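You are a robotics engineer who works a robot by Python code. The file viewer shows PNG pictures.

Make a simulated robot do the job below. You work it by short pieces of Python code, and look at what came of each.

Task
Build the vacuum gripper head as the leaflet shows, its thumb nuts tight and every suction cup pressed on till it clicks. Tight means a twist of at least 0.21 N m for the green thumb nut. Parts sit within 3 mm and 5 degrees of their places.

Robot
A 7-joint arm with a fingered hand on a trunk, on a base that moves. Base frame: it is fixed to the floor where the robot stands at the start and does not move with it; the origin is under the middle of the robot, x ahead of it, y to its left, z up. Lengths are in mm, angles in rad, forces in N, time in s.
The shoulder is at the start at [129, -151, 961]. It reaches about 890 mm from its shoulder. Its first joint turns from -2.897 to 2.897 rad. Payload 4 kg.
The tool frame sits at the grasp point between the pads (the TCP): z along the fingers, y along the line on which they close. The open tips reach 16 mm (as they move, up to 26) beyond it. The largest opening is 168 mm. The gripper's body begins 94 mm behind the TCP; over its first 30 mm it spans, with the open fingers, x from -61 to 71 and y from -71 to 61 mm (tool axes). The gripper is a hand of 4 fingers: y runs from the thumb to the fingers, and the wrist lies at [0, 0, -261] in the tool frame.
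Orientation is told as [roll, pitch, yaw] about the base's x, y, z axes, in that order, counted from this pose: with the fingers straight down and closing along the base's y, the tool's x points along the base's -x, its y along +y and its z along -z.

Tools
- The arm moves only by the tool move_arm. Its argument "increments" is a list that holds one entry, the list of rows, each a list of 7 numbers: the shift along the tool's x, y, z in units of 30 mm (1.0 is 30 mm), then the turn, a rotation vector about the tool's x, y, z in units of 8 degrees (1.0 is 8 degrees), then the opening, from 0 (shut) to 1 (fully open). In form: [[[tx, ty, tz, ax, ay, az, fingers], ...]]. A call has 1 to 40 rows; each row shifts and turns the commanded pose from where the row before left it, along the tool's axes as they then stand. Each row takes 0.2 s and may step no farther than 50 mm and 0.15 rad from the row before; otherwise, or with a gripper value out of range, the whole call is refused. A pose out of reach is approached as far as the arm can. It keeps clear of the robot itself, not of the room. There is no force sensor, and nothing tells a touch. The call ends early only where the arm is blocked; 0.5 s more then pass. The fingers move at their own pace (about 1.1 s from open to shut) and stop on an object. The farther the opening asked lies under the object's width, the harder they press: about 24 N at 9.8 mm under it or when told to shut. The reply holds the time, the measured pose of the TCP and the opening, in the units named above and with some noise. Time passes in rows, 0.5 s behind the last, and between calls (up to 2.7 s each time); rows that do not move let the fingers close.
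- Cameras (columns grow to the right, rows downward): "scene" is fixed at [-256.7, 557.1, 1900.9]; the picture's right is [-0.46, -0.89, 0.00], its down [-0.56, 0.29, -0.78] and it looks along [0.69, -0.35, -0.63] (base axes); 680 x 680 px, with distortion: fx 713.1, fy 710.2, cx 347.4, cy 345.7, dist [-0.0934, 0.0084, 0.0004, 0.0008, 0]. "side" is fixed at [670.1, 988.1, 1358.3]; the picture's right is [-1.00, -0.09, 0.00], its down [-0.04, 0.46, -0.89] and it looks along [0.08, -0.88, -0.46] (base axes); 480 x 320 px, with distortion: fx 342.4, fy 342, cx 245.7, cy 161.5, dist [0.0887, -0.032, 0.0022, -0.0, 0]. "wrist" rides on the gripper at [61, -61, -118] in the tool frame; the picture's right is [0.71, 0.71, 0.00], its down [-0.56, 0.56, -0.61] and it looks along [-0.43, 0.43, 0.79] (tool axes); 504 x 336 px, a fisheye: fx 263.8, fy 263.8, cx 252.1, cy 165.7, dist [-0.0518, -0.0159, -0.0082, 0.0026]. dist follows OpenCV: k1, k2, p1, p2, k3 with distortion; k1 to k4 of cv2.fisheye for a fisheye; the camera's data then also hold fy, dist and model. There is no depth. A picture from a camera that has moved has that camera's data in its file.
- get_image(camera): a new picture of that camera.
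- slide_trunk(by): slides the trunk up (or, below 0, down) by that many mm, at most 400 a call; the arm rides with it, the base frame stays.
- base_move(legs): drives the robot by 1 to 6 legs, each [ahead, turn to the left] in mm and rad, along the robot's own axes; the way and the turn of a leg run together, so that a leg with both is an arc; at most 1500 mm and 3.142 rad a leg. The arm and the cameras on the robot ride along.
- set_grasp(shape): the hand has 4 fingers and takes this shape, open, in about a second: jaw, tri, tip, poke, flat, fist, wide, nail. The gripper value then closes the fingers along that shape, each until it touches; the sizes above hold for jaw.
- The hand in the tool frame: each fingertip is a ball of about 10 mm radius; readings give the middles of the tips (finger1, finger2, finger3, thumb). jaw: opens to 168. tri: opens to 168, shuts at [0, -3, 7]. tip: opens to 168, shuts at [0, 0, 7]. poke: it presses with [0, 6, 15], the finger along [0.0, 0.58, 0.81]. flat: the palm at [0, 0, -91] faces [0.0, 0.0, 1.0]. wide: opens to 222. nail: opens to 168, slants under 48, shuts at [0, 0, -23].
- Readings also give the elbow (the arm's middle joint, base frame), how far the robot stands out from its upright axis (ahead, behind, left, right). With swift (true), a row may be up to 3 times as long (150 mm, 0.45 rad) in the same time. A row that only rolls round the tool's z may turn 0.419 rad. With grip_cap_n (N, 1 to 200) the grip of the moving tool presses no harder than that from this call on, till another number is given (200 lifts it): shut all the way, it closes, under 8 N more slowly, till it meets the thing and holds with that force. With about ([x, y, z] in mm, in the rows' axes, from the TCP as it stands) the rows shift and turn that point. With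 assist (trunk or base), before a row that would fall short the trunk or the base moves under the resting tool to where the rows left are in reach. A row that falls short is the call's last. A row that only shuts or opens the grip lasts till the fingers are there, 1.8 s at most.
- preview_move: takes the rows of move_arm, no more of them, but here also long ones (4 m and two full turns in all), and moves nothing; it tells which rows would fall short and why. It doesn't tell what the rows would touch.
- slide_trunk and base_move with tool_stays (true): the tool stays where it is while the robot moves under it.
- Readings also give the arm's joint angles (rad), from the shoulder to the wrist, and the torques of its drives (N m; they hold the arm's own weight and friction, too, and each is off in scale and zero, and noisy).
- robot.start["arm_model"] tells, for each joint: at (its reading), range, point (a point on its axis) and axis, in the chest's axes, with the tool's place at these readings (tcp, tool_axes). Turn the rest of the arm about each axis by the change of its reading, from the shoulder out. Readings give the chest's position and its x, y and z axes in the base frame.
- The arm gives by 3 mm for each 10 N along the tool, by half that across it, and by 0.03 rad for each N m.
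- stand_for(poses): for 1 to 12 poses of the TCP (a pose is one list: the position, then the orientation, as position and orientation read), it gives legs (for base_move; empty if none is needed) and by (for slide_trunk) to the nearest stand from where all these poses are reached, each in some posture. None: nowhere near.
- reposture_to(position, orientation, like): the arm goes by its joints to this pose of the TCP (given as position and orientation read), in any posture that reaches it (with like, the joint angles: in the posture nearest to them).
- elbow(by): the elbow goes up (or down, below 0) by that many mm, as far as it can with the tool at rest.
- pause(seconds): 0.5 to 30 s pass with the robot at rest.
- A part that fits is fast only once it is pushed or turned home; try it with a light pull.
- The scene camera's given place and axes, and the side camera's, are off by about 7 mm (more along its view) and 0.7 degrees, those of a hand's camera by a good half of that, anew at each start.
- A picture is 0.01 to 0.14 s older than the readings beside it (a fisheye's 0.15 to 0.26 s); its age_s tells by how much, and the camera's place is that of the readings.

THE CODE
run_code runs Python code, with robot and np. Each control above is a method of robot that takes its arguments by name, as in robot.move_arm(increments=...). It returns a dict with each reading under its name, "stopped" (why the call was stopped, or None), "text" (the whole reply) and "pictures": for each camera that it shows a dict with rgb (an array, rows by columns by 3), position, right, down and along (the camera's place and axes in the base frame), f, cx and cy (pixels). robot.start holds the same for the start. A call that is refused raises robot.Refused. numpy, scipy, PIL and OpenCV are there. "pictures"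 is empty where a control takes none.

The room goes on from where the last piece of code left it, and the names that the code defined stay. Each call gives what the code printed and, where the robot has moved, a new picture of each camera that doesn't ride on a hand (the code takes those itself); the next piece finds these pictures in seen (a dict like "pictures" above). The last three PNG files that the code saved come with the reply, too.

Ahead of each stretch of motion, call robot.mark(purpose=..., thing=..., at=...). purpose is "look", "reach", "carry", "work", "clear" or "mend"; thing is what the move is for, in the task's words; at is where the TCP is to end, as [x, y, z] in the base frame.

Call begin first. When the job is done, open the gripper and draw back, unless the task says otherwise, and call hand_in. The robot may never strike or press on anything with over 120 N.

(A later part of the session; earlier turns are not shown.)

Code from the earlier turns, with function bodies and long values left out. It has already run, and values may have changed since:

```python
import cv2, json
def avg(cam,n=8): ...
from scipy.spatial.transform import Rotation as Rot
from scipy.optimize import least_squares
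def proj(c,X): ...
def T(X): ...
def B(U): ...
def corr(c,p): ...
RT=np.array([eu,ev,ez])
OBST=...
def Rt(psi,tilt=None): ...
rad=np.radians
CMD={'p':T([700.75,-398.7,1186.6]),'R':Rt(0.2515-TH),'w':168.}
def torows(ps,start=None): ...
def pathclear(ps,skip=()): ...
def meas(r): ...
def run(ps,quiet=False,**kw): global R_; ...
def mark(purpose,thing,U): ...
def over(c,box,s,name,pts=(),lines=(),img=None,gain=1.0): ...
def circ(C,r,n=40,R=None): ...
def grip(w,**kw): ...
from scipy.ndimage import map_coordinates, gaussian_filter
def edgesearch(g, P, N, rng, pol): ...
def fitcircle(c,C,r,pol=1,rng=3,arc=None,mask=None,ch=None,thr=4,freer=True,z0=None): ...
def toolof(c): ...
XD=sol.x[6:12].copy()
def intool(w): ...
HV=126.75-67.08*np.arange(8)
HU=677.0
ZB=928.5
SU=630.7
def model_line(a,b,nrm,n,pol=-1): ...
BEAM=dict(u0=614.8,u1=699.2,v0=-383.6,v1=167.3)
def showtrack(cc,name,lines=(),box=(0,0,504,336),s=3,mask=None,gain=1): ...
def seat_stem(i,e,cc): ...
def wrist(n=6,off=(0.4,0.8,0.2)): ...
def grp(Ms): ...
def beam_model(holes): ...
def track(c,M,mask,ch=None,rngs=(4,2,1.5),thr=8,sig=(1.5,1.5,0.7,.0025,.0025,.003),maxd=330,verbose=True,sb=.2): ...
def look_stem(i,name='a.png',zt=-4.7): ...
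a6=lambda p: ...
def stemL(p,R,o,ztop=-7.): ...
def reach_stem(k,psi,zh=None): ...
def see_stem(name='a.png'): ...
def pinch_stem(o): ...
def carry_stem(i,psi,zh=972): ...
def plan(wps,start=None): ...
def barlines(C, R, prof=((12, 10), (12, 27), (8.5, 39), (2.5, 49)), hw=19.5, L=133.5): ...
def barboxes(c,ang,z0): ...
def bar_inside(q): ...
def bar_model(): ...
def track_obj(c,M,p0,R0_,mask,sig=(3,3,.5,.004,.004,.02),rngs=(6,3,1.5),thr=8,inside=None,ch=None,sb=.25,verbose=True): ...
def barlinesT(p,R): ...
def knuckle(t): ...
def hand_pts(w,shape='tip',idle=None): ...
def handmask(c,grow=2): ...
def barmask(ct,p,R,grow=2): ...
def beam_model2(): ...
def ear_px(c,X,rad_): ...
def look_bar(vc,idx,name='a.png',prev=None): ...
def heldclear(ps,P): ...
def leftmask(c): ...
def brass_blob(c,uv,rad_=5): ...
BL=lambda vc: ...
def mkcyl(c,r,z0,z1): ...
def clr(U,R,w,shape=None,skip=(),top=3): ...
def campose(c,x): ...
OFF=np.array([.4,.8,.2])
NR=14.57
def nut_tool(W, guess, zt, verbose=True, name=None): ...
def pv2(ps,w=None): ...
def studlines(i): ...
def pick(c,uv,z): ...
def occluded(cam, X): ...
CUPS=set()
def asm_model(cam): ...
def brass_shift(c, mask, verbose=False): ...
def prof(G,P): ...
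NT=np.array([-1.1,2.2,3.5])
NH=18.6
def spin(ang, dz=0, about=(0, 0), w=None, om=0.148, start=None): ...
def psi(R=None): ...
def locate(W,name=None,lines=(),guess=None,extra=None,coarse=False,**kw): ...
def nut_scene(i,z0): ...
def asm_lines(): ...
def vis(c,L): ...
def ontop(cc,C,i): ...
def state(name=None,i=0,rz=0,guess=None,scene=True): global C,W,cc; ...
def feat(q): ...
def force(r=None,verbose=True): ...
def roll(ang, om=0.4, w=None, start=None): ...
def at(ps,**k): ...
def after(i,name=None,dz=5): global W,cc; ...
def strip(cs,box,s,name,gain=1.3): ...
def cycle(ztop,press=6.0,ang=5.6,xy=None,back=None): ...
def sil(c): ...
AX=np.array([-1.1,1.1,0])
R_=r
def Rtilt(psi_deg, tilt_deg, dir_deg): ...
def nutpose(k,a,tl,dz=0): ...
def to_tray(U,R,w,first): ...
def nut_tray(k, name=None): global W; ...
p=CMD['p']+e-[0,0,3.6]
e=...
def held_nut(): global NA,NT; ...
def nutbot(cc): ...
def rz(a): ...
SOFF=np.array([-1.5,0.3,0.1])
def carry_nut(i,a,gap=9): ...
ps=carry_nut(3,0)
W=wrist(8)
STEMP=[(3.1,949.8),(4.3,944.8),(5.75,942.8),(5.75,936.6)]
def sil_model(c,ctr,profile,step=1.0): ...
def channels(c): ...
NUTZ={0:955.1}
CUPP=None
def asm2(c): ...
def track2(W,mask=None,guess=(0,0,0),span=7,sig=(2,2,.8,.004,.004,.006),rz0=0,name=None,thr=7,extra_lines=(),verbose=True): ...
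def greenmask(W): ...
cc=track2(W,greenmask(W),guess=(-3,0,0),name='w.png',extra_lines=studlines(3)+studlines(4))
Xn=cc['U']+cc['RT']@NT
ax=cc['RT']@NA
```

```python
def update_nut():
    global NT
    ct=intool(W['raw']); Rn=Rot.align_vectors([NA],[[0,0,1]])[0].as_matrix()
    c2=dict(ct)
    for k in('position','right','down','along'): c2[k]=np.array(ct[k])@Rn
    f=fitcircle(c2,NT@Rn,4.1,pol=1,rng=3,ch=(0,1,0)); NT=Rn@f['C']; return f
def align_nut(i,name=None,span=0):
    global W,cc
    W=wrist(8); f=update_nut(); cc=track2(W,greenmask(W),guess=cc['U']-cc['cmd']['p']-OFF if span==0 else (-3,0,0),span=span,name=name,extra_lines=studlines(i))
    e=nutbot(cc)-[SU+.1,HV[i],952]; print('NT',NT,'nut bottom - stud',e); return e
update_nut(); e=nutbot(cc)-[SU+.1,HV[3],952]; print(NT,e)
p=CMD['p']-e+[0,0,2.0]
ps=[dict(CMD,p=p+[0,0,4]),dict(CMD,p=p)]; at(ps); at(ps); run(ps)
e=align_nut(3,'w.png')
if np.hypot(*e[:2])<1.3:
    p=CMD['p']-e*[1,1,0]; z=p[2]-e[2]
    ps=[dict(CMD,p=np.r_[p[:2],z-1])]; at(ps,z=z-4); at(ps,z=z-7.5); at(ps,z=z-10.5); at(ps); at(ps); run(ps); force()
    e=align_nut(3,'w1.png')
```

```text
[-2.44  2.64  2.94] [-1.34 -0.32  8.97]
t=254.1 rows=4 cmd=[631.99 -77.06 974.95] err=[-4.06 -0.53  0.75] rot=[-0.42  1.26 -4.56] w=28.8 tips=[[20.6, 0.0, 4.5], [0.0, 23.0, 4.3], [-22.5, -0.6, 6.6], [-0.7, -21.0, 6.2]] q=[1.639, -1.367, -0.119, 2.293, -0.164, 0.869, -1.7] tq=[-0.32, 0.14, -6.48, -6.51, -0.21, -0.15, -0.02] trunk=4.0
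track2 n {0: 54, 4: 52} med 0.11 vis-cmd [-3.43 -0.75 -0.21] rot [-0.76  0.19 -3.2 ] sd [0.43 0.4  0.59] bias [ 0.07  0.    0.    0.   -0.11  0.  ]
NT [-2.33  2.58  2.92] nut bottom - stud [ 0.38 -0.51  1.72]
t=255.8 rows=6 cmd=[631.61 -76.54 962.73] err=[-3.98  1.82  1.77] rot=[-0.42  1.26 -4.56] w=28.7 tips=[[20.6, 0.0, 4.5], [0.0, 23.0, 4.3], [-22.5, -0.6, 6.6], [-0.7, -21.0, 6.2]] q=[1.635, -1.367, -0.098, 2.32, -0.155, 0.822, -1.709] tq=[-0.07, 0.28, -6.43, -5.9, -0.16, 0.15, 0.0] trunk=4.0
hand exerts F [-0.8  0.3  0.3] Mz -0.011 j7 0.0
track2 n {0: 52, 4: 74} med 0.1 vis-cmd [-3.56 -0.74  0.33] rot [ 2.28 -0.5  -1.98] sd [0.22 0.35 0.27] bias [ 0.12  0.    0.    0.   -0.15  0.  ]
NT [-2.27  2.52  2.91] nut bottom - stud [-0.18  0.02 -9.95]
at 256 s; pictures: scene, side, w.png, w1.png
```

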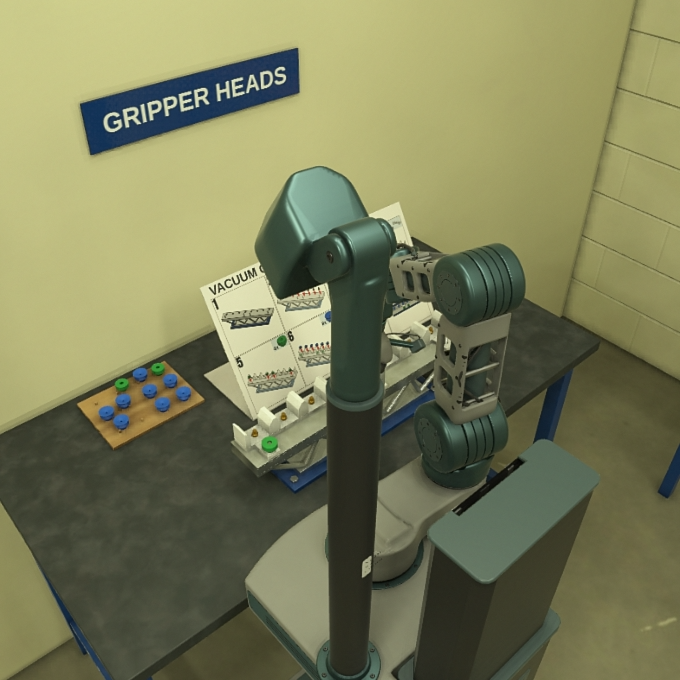

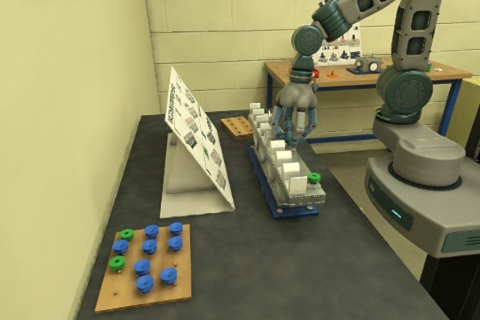

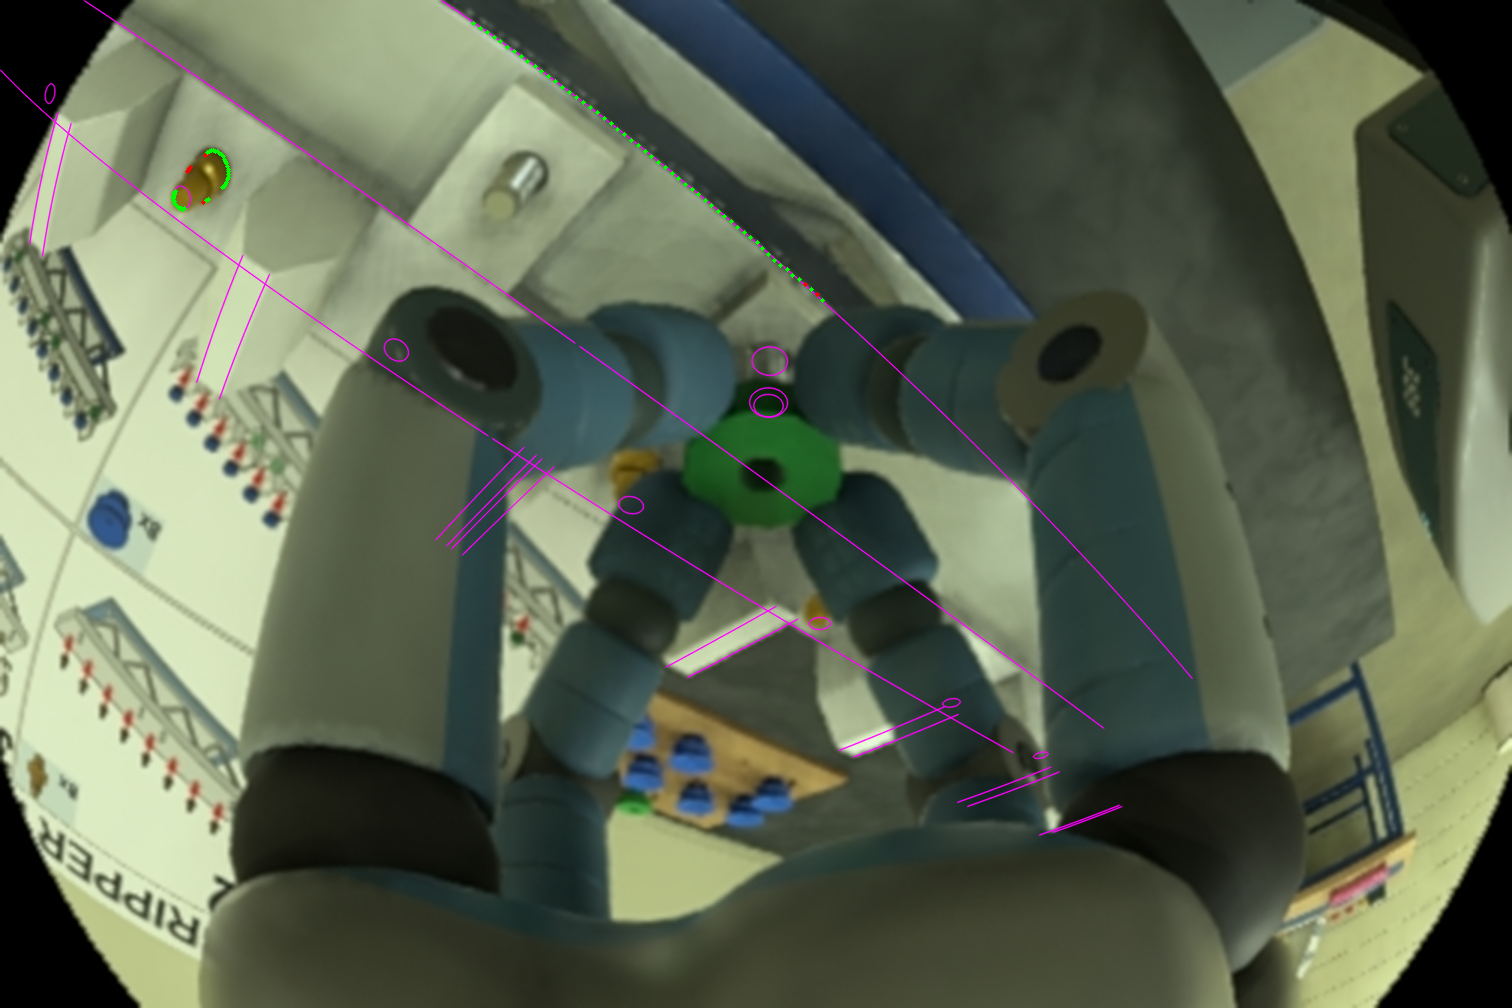

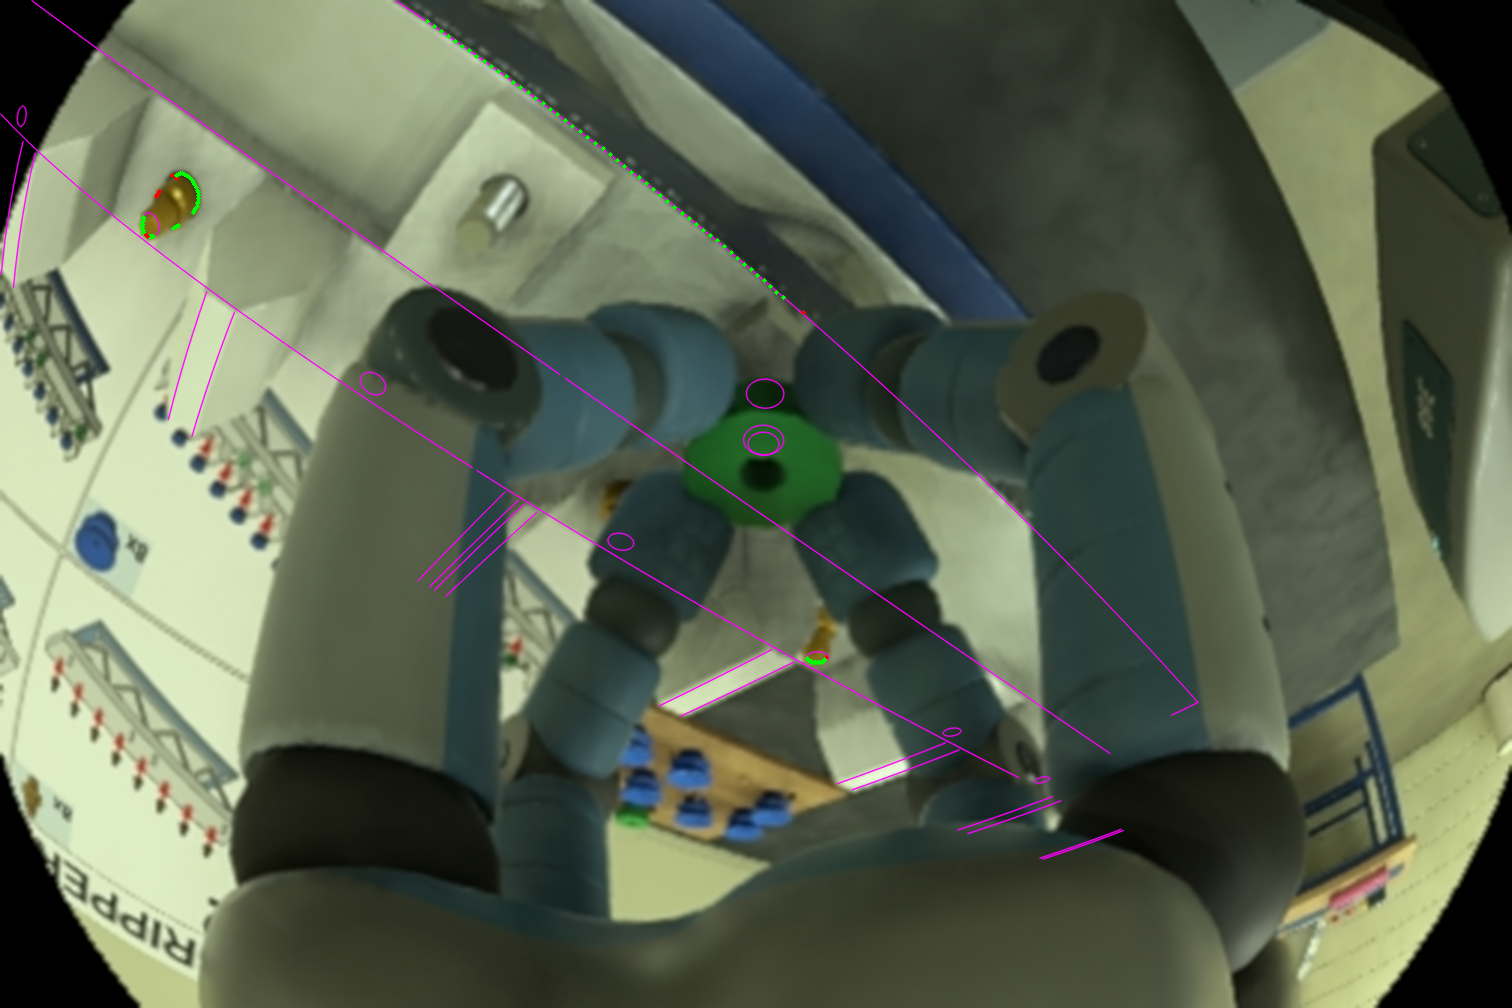

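```python
def room(): return R_["joints allow a turn about the tool's z of"]
def first_stroke(i,xy):
    a=psi(); Rv=Rt(rad(a)); p=CMD['p'].copy(); mid=CMD['R']@Rot.from_rotvec(Rot.from_matrix(CMD['R'].T@Rv).as_rotvec()*.4).as_matrix()
    ps=[dict(p=p+[0,0,.3],R=CMD['R'],w=34),dict(p=p+[0,0,7],R=CMD['R'],w=34),dict(p=np.r_[(p[:2]+xy)/2,979],R=mid,w=34),dict(p=np.r_[xy,983],R=Rv,w=7)]
    at(ps,z=982.5); at(ps,z=981); at(ps,z=976); at(ps,z=971.8)
    j7=R_['joint angles'][6]; ps+=roll(2.88-j7,start=ps[-1]); return ps
def report(i,name=None):
    global W,cc
    F,M=force(verbose=False); q=R_['joint angles']
    tz=np.mean([t[2] for t in R_['fingertips']]); tr=np.mean([np.hypot(*t[:2]) for t in R_['fingertips']])
    W=wrist(6); cc=track2(W,guess=(-2,0,-F[2]*.33),span=4,sig=(2,2,1.5,.004,.004,.03),rz0=.02,name=name,verbose=False)
    print(f"t={R_['clock']} psi={psi():.0f} F={F.round(1)} j7tq={R_['joint torques'][6]} j1={q[0]} j4={q[3]} j7={q[6]} axis-stud={(cc['U']+cc['RT']@AX-[SU,HV[i],0]).round(1)} sd={cc['sd'][:3].round(1)} tips r={tr:.1f} z={tz:.1f} zread={meas(R_)[0][2]:.1f}")
mark('work','green thumb nut',[SU,HV[3],973])
XY=np.array([633.3,-74.85])
ps=first_stroke(3,XY); print(len(ps),robot.preview_move(increments=[torows(ps)])['text'][:100])
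run(ps,quiet=True,grip_cap_n=30); report(3,'w.png')
ps=cycle(959.1,press=5.5,ang=5.7); print(len(ps),robot.preview_move(increments=[torows(ps)])['text'][:200],room())
```

```text
21 every row is in reach
fingertips at the last pose, as now bent (base frame): [[635.0, 66.0, 967.0], 
t=261.0 psi=97 F=[ -1.6   0.7 -14.7] j7tq=-0.02 j1=1.262 j4=2.409 j7=2.829 axis-stud=[  1.2   0.  978.4] sd=[0.2 0.1 0.3] tips r=12.1 z=7.0 zread=978.5
36 every row is in reach
fingertips at the last pose, as now bent (base frame): [[632.0, 73.0, 964.0], [616.0, 81.0, 964.0], [623.0, 96.0, 964.0], [640.0, 90.0, 964.0]] [0.175, -5.76]
at 261 s; pictures: scene, side, w.png
```

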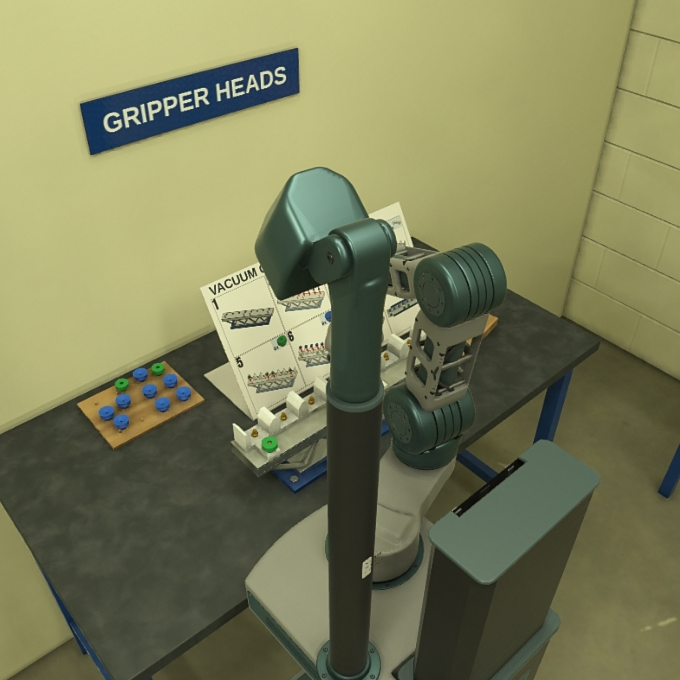

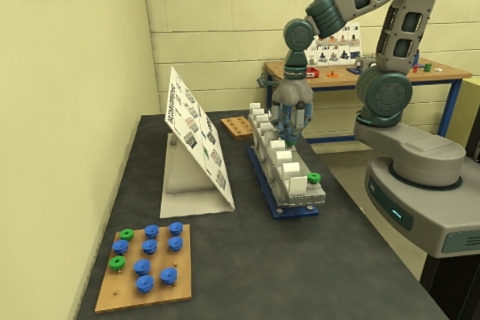

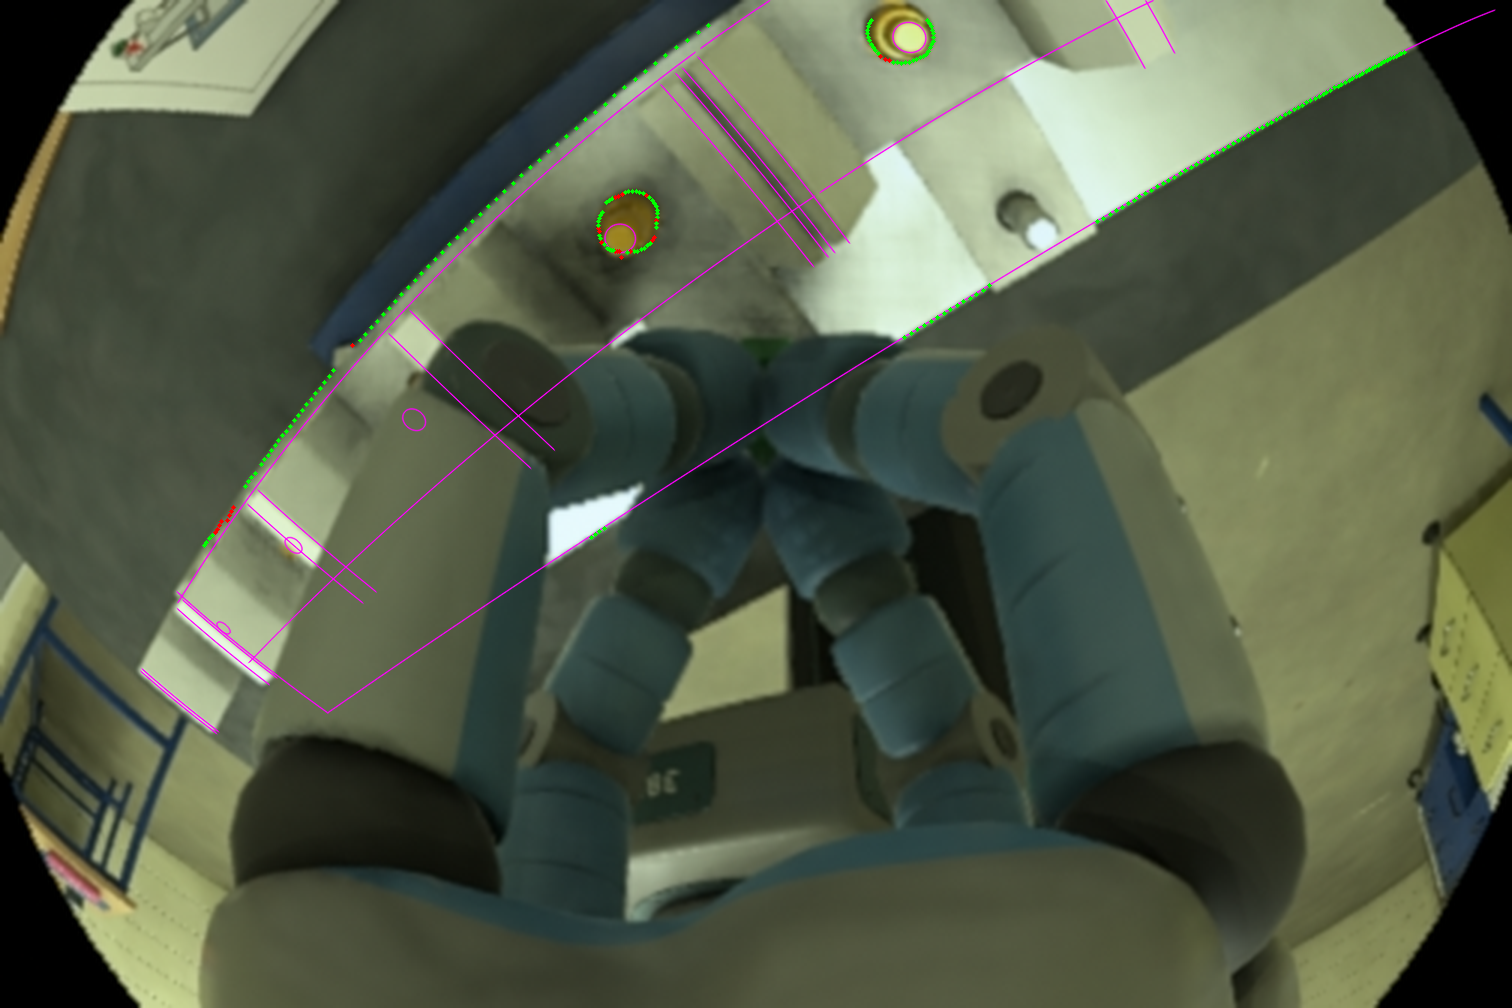

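```python
D_a=corr(avg('side',16),XD); W_a=W; cc_a=cc
ps=cycle(960.3,press=5.5,ang=5.7,xy=(632.8,-74.85))[:-1]
run(ps,quiet=True); report(3,'w.png')
D_b=corr(avg('side',16),XD); uv=proj(D_b,B([SU,HV[3],950]))[0]; print(uv)
strip([D_a,D_b],(int(uv[0])-10,int(uv[1])-12,int(uv[0])+10,int(uv[1])+10),30,'d.png')
strip([W_a,W],(235,100,275,165),16,'w1.png',gain=1.8)
```

```text
t=268.5 psi=97 F=[ -1.8  -0.1 -11. ] j7tq=0.04 j1=1.283 j4=2.402 j7=2.836 axis-stud=[  0.9   0.3 975.7] sd=[0.2 0.1 0.3] tips r=12.7 z=6.5 zread=975.8
[289.61 141.89]
at 268 s; pictures: scene, side, w.png, d.png, w1.png
```

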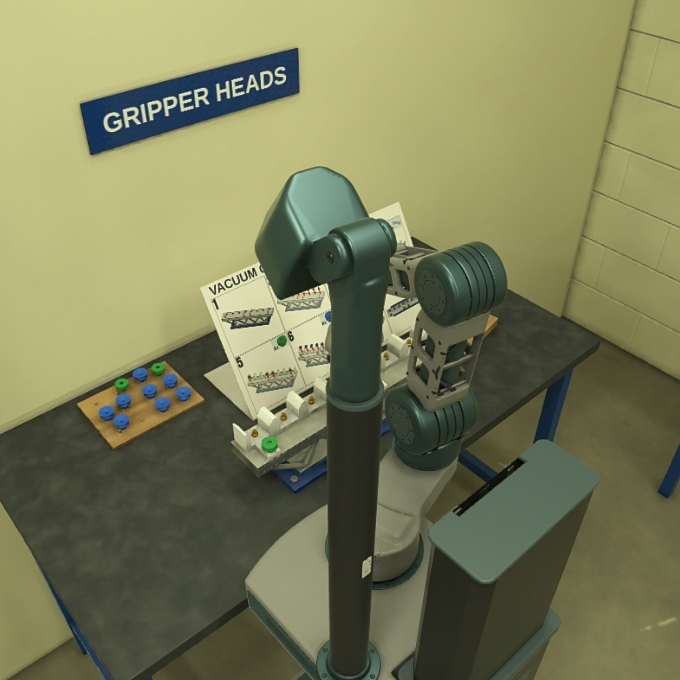

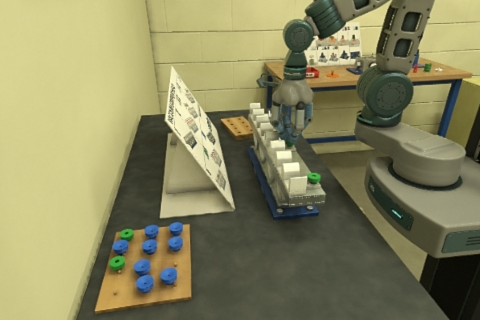

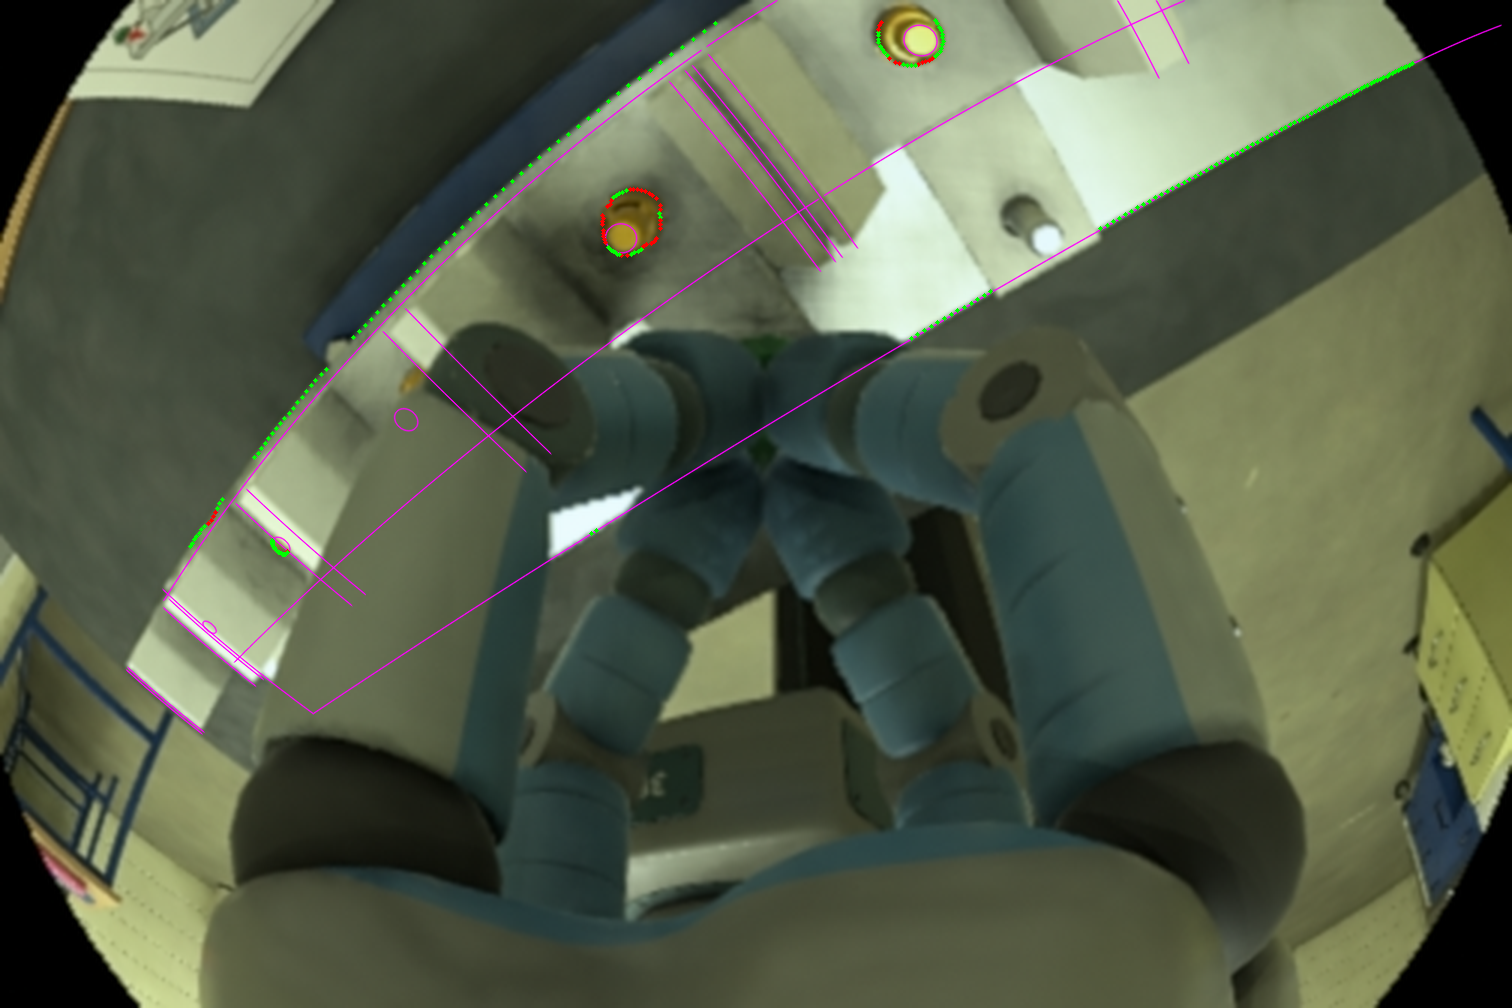

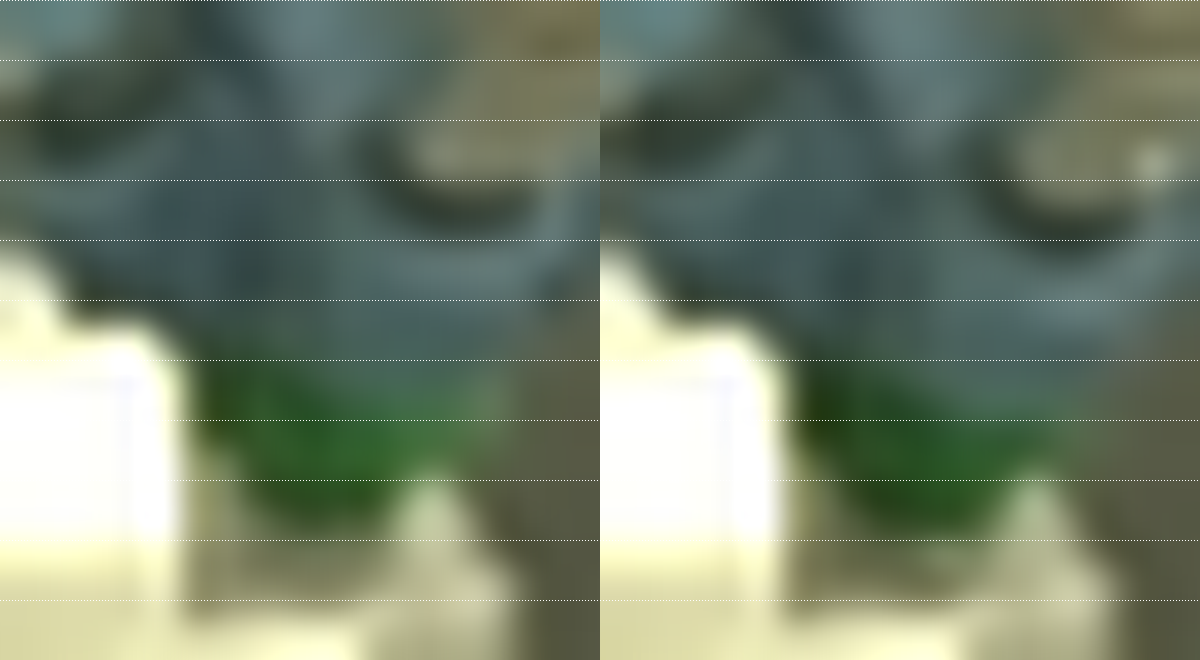

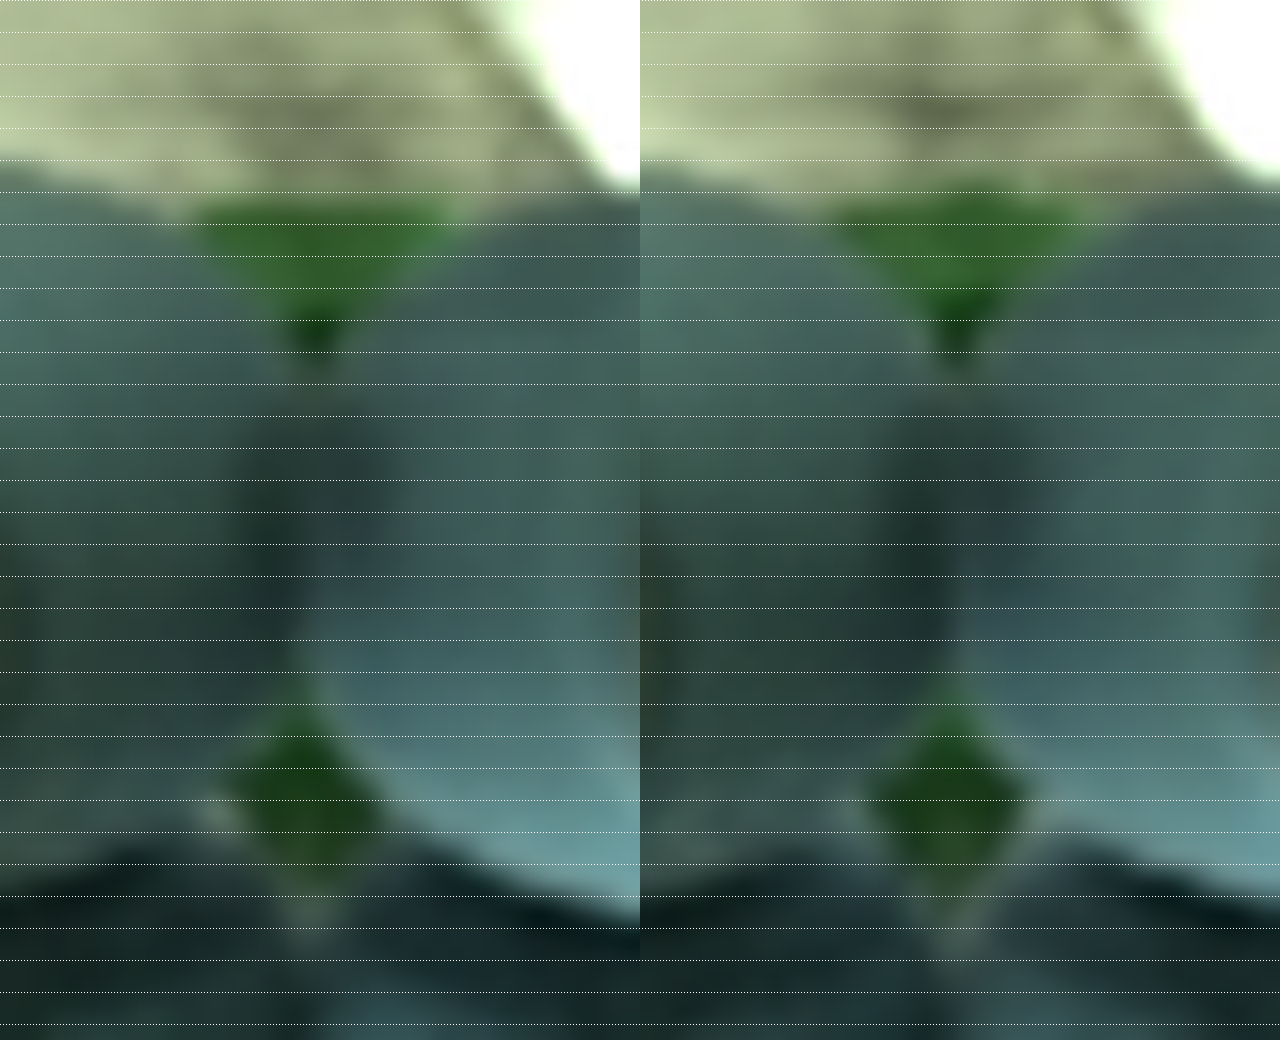

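```python
zt=958.4
for k in range(3):
    ps=cycle(zt,press=6.0,ang=5.7)[:-1]; run(ps,quiet=True); report(3)
    zt-=1.13
    if R_['joint torques'][6]>0.09: break
D_c=corr(avg('side',16),XD)
strip([D_a,D_b,D_c],(int(uv[0])-10,int(uv[1])-8,int(uv[0])+10,int(uv[1])+12),24,'d.png')
```

```text
t=276.0 psi=97 F=[ -0.5   0.8 -10.8] j7tq=0.04 j1=1.286 j4=2.402 j7=2.841 axis-stud=[  0.5   0.2 973.5] sd=[0.2 0.1 0.3] tips r=11.3 z=5.9 zread=974.1
t=283.6 psi=97 F=[  0.2   1.9 -14.6] j7tq=-0.02 j1=1.297 j4=2.393 j7=2.841 axis-stud=[  0.3  -0.5 972.8] sd=[0.2 0.1 0.3] tips r=13.3 z=7.1 zread=974.6
t=291.1 psi=97 F=[  0.7   1.4 -14.3] j7tq=0.09 j1=1.309 j4=2.393 j7=2.845 axis-stud=[  0.9  -0.1 972. ] sd=[0.1 0.1 0.3] tips r=12.7 z=7.2 zread=973.5
at 291 s; pictures: scene, side, d.png
```

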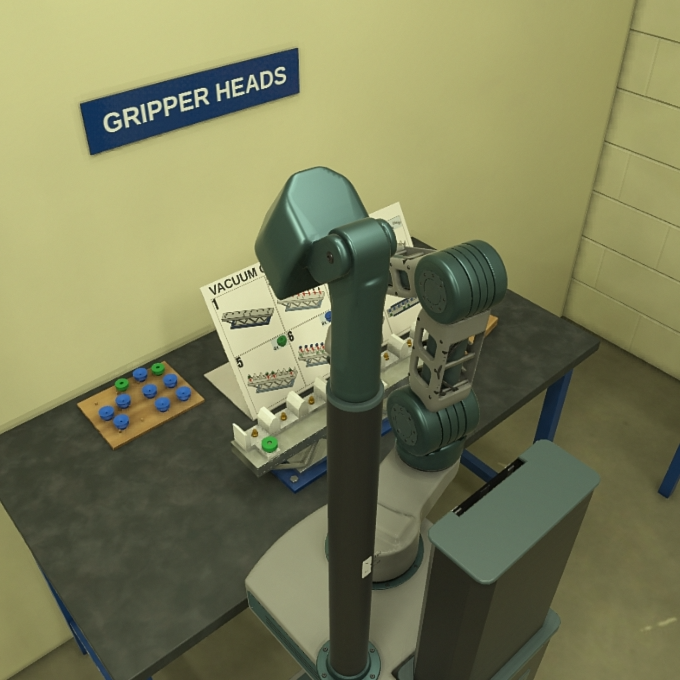

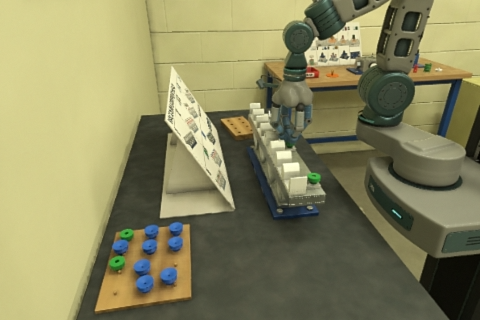

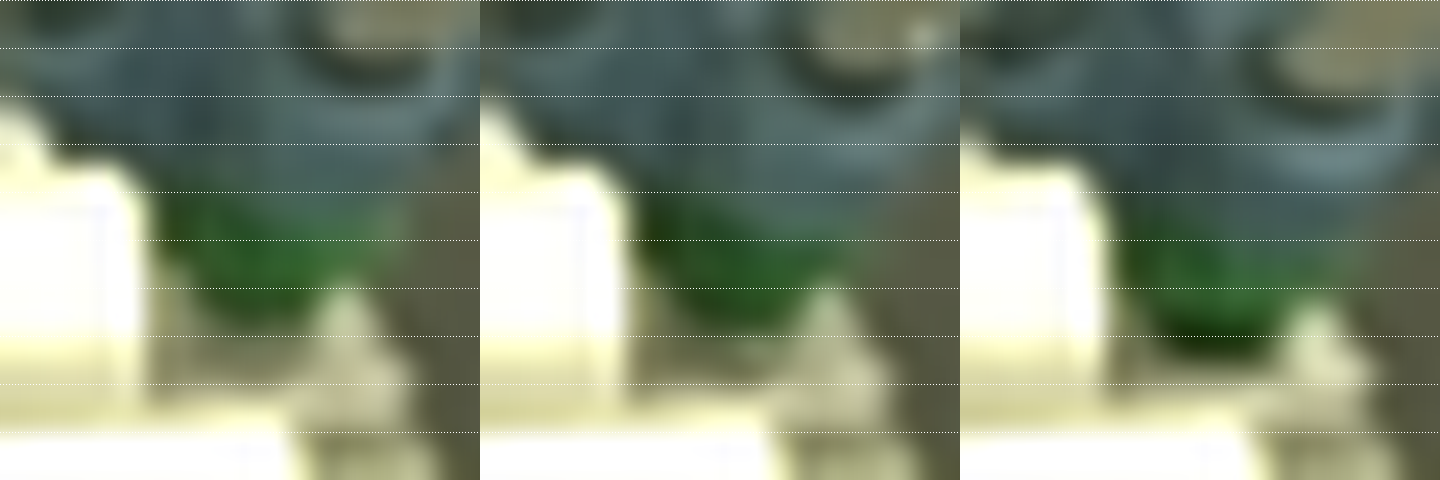

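```python
def rim_hover(i):
    global W
    a=psi(); j7=R_['joint angles'][6]; back=(15-a)%90
    while j7-rad(back)>2.35: back+=90
    ps=at([],z=973); at(ps,z=976.5); ps+=roll(-rad(back),w=32,start=ps[-1]); at(ps); at(ps); run(ps,quiet=True)
    W=wrist(8); C,g=nut_tool(W,AX[:2],976.7-955.1,name='w0.png'); e=CMD['R']@(C-AX); print('psi',round(psi()),'nut rel. axis',e); return e
def rim_twist(i,e):
    global W
    xy=CMD['p'][:2]+e[:2]
    ps=at([],z=973,xy=xy); at(ps,z=966); at(ps,z=959.4); run(ps,quiet=True)
    grip(0,grip_cap_n=20,quiet=True); force(); print(R_['fingertips'])
    run(roll(rad(30),om=.18),quiet=True); force()
    W=wrist(8); C,g=nut_tool(W,AX[:2],4.7,name='w1.png')
e=rim_hover(3)
if np.hypot(*e[:2])<4: rim_twist(3,e)
```

```text
hole [ 0.99  0.9  21.6 ] 4.54 64 rim (array([ 0.66,  1.31, 21.6 ]), np.float64(14.36), 26)
psi -165 nut rel. axis [  1.96   0.74 -21.6 ]
hand exerts F [1.4 0.6 0.2] Mz -0.079 j7 0.07
[[19.7, 0.1, 6.5], [-0.4, 21.1, 5.4], [-21.9, -0.4, 6.2], [-0.3, -20.7, 6.6]]
hand exerts F [0.2 0.6 0.2] Mz -0.34 j7 0.33
hole [-1.14  0.97  4.7 ] 4.55 60 rim None
at 296 s; pictures: scene, side, w0.png, w1.png
```

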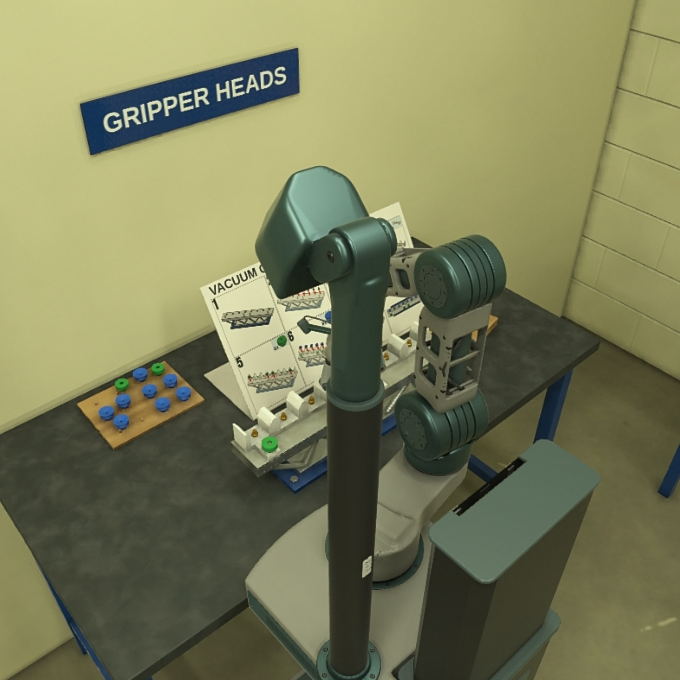

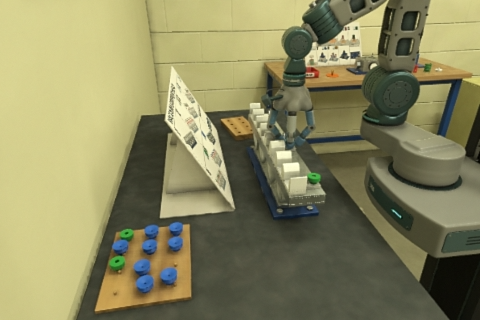

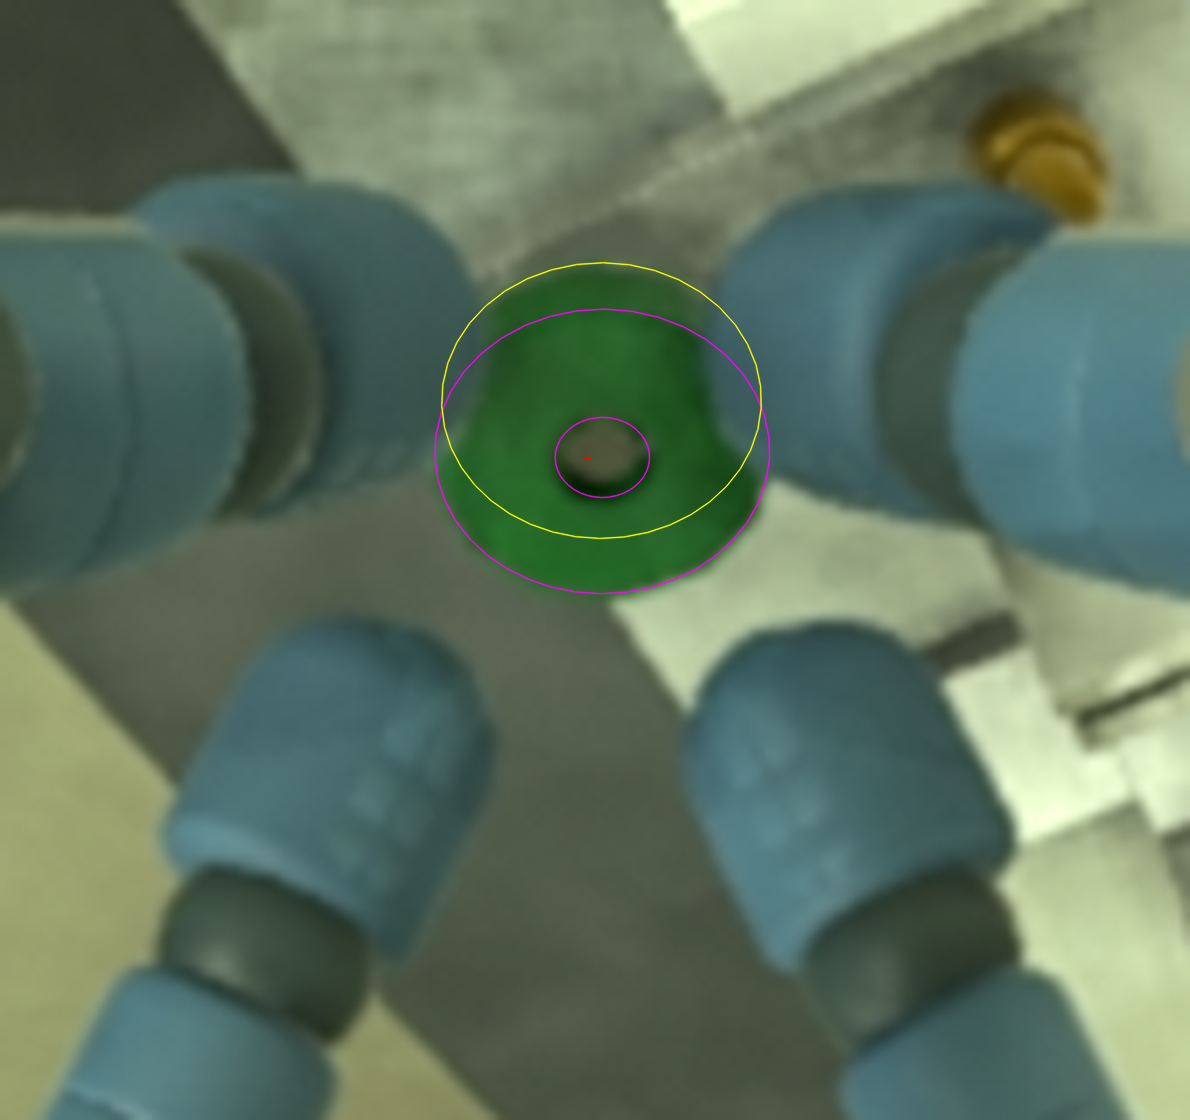

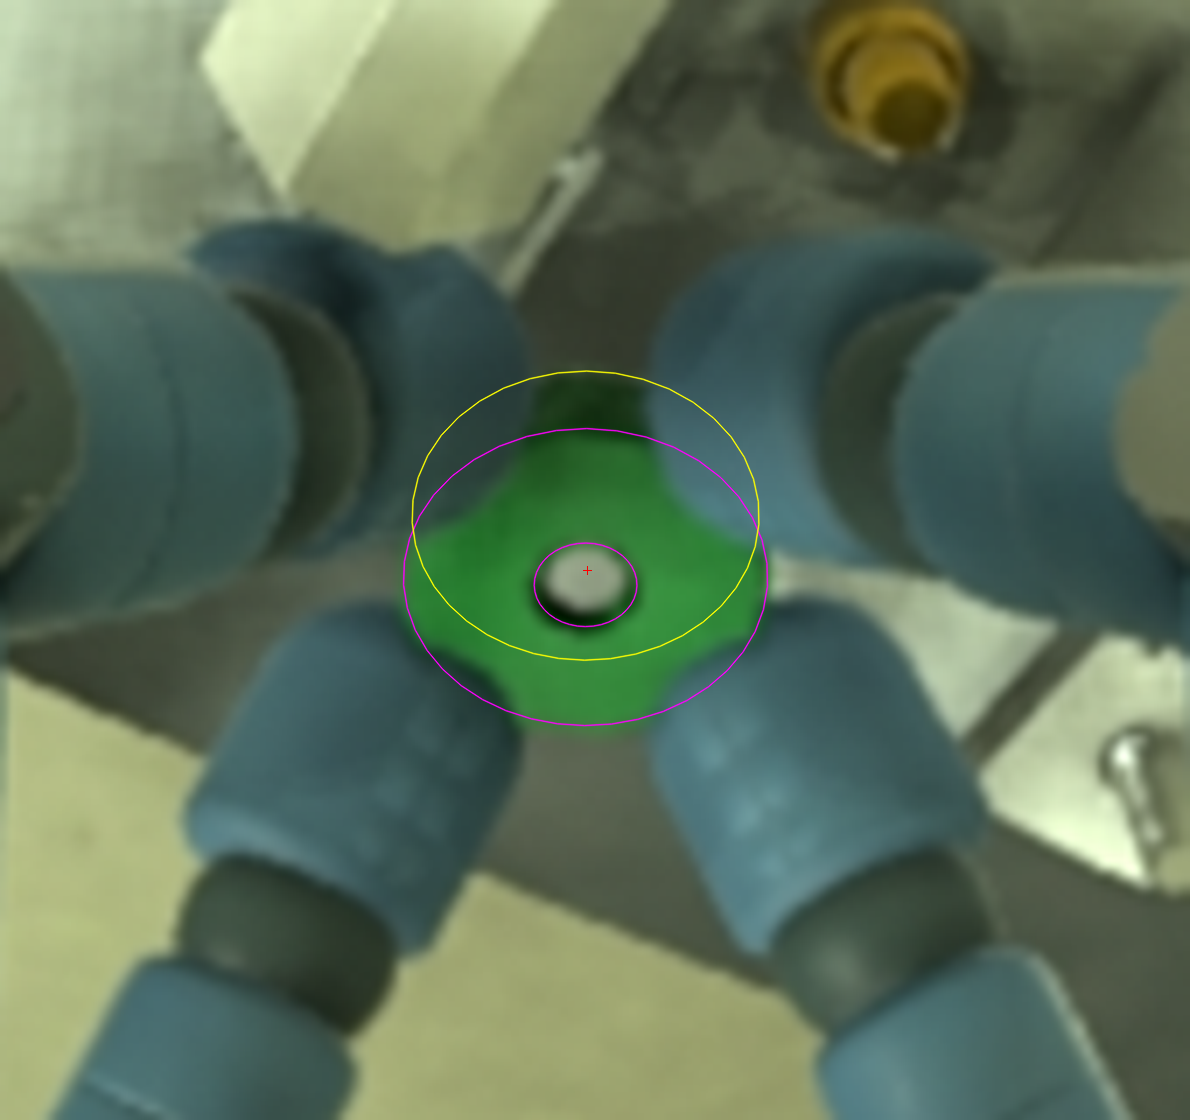

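```python
run(roll(rad(5),om=.18)); force()
W=wrist(8); over(W,(170,70,340,230),7,'w.png',gain=1.3)
```

```text
t=297.1 rows=1 cmd=[634.76 -74.11 959.4 ] err=[-3.88 -1.24  0.8 ] rot=[-4.1   0.42  1.77] w=26.0 tips=[[19.7, 0.1, 6.5], [-0.4, 21.1, 5.4], [-21.9, -0.4, 6.2], [-0.3, -20.7, 6.6]] q=[1.384, -1.232, -0.141, 2.367, 0.007, 0.916, 1.763] tq=[-0.07, 0.37, -5.94, -6.02, 0.26, 0.04, 0.38] trunk=4.0
hand exerts F [-0.3  0.1  0.1] Mz -0.39 j7 0.38
at 297 s; pictures: scene, side, w.png
```

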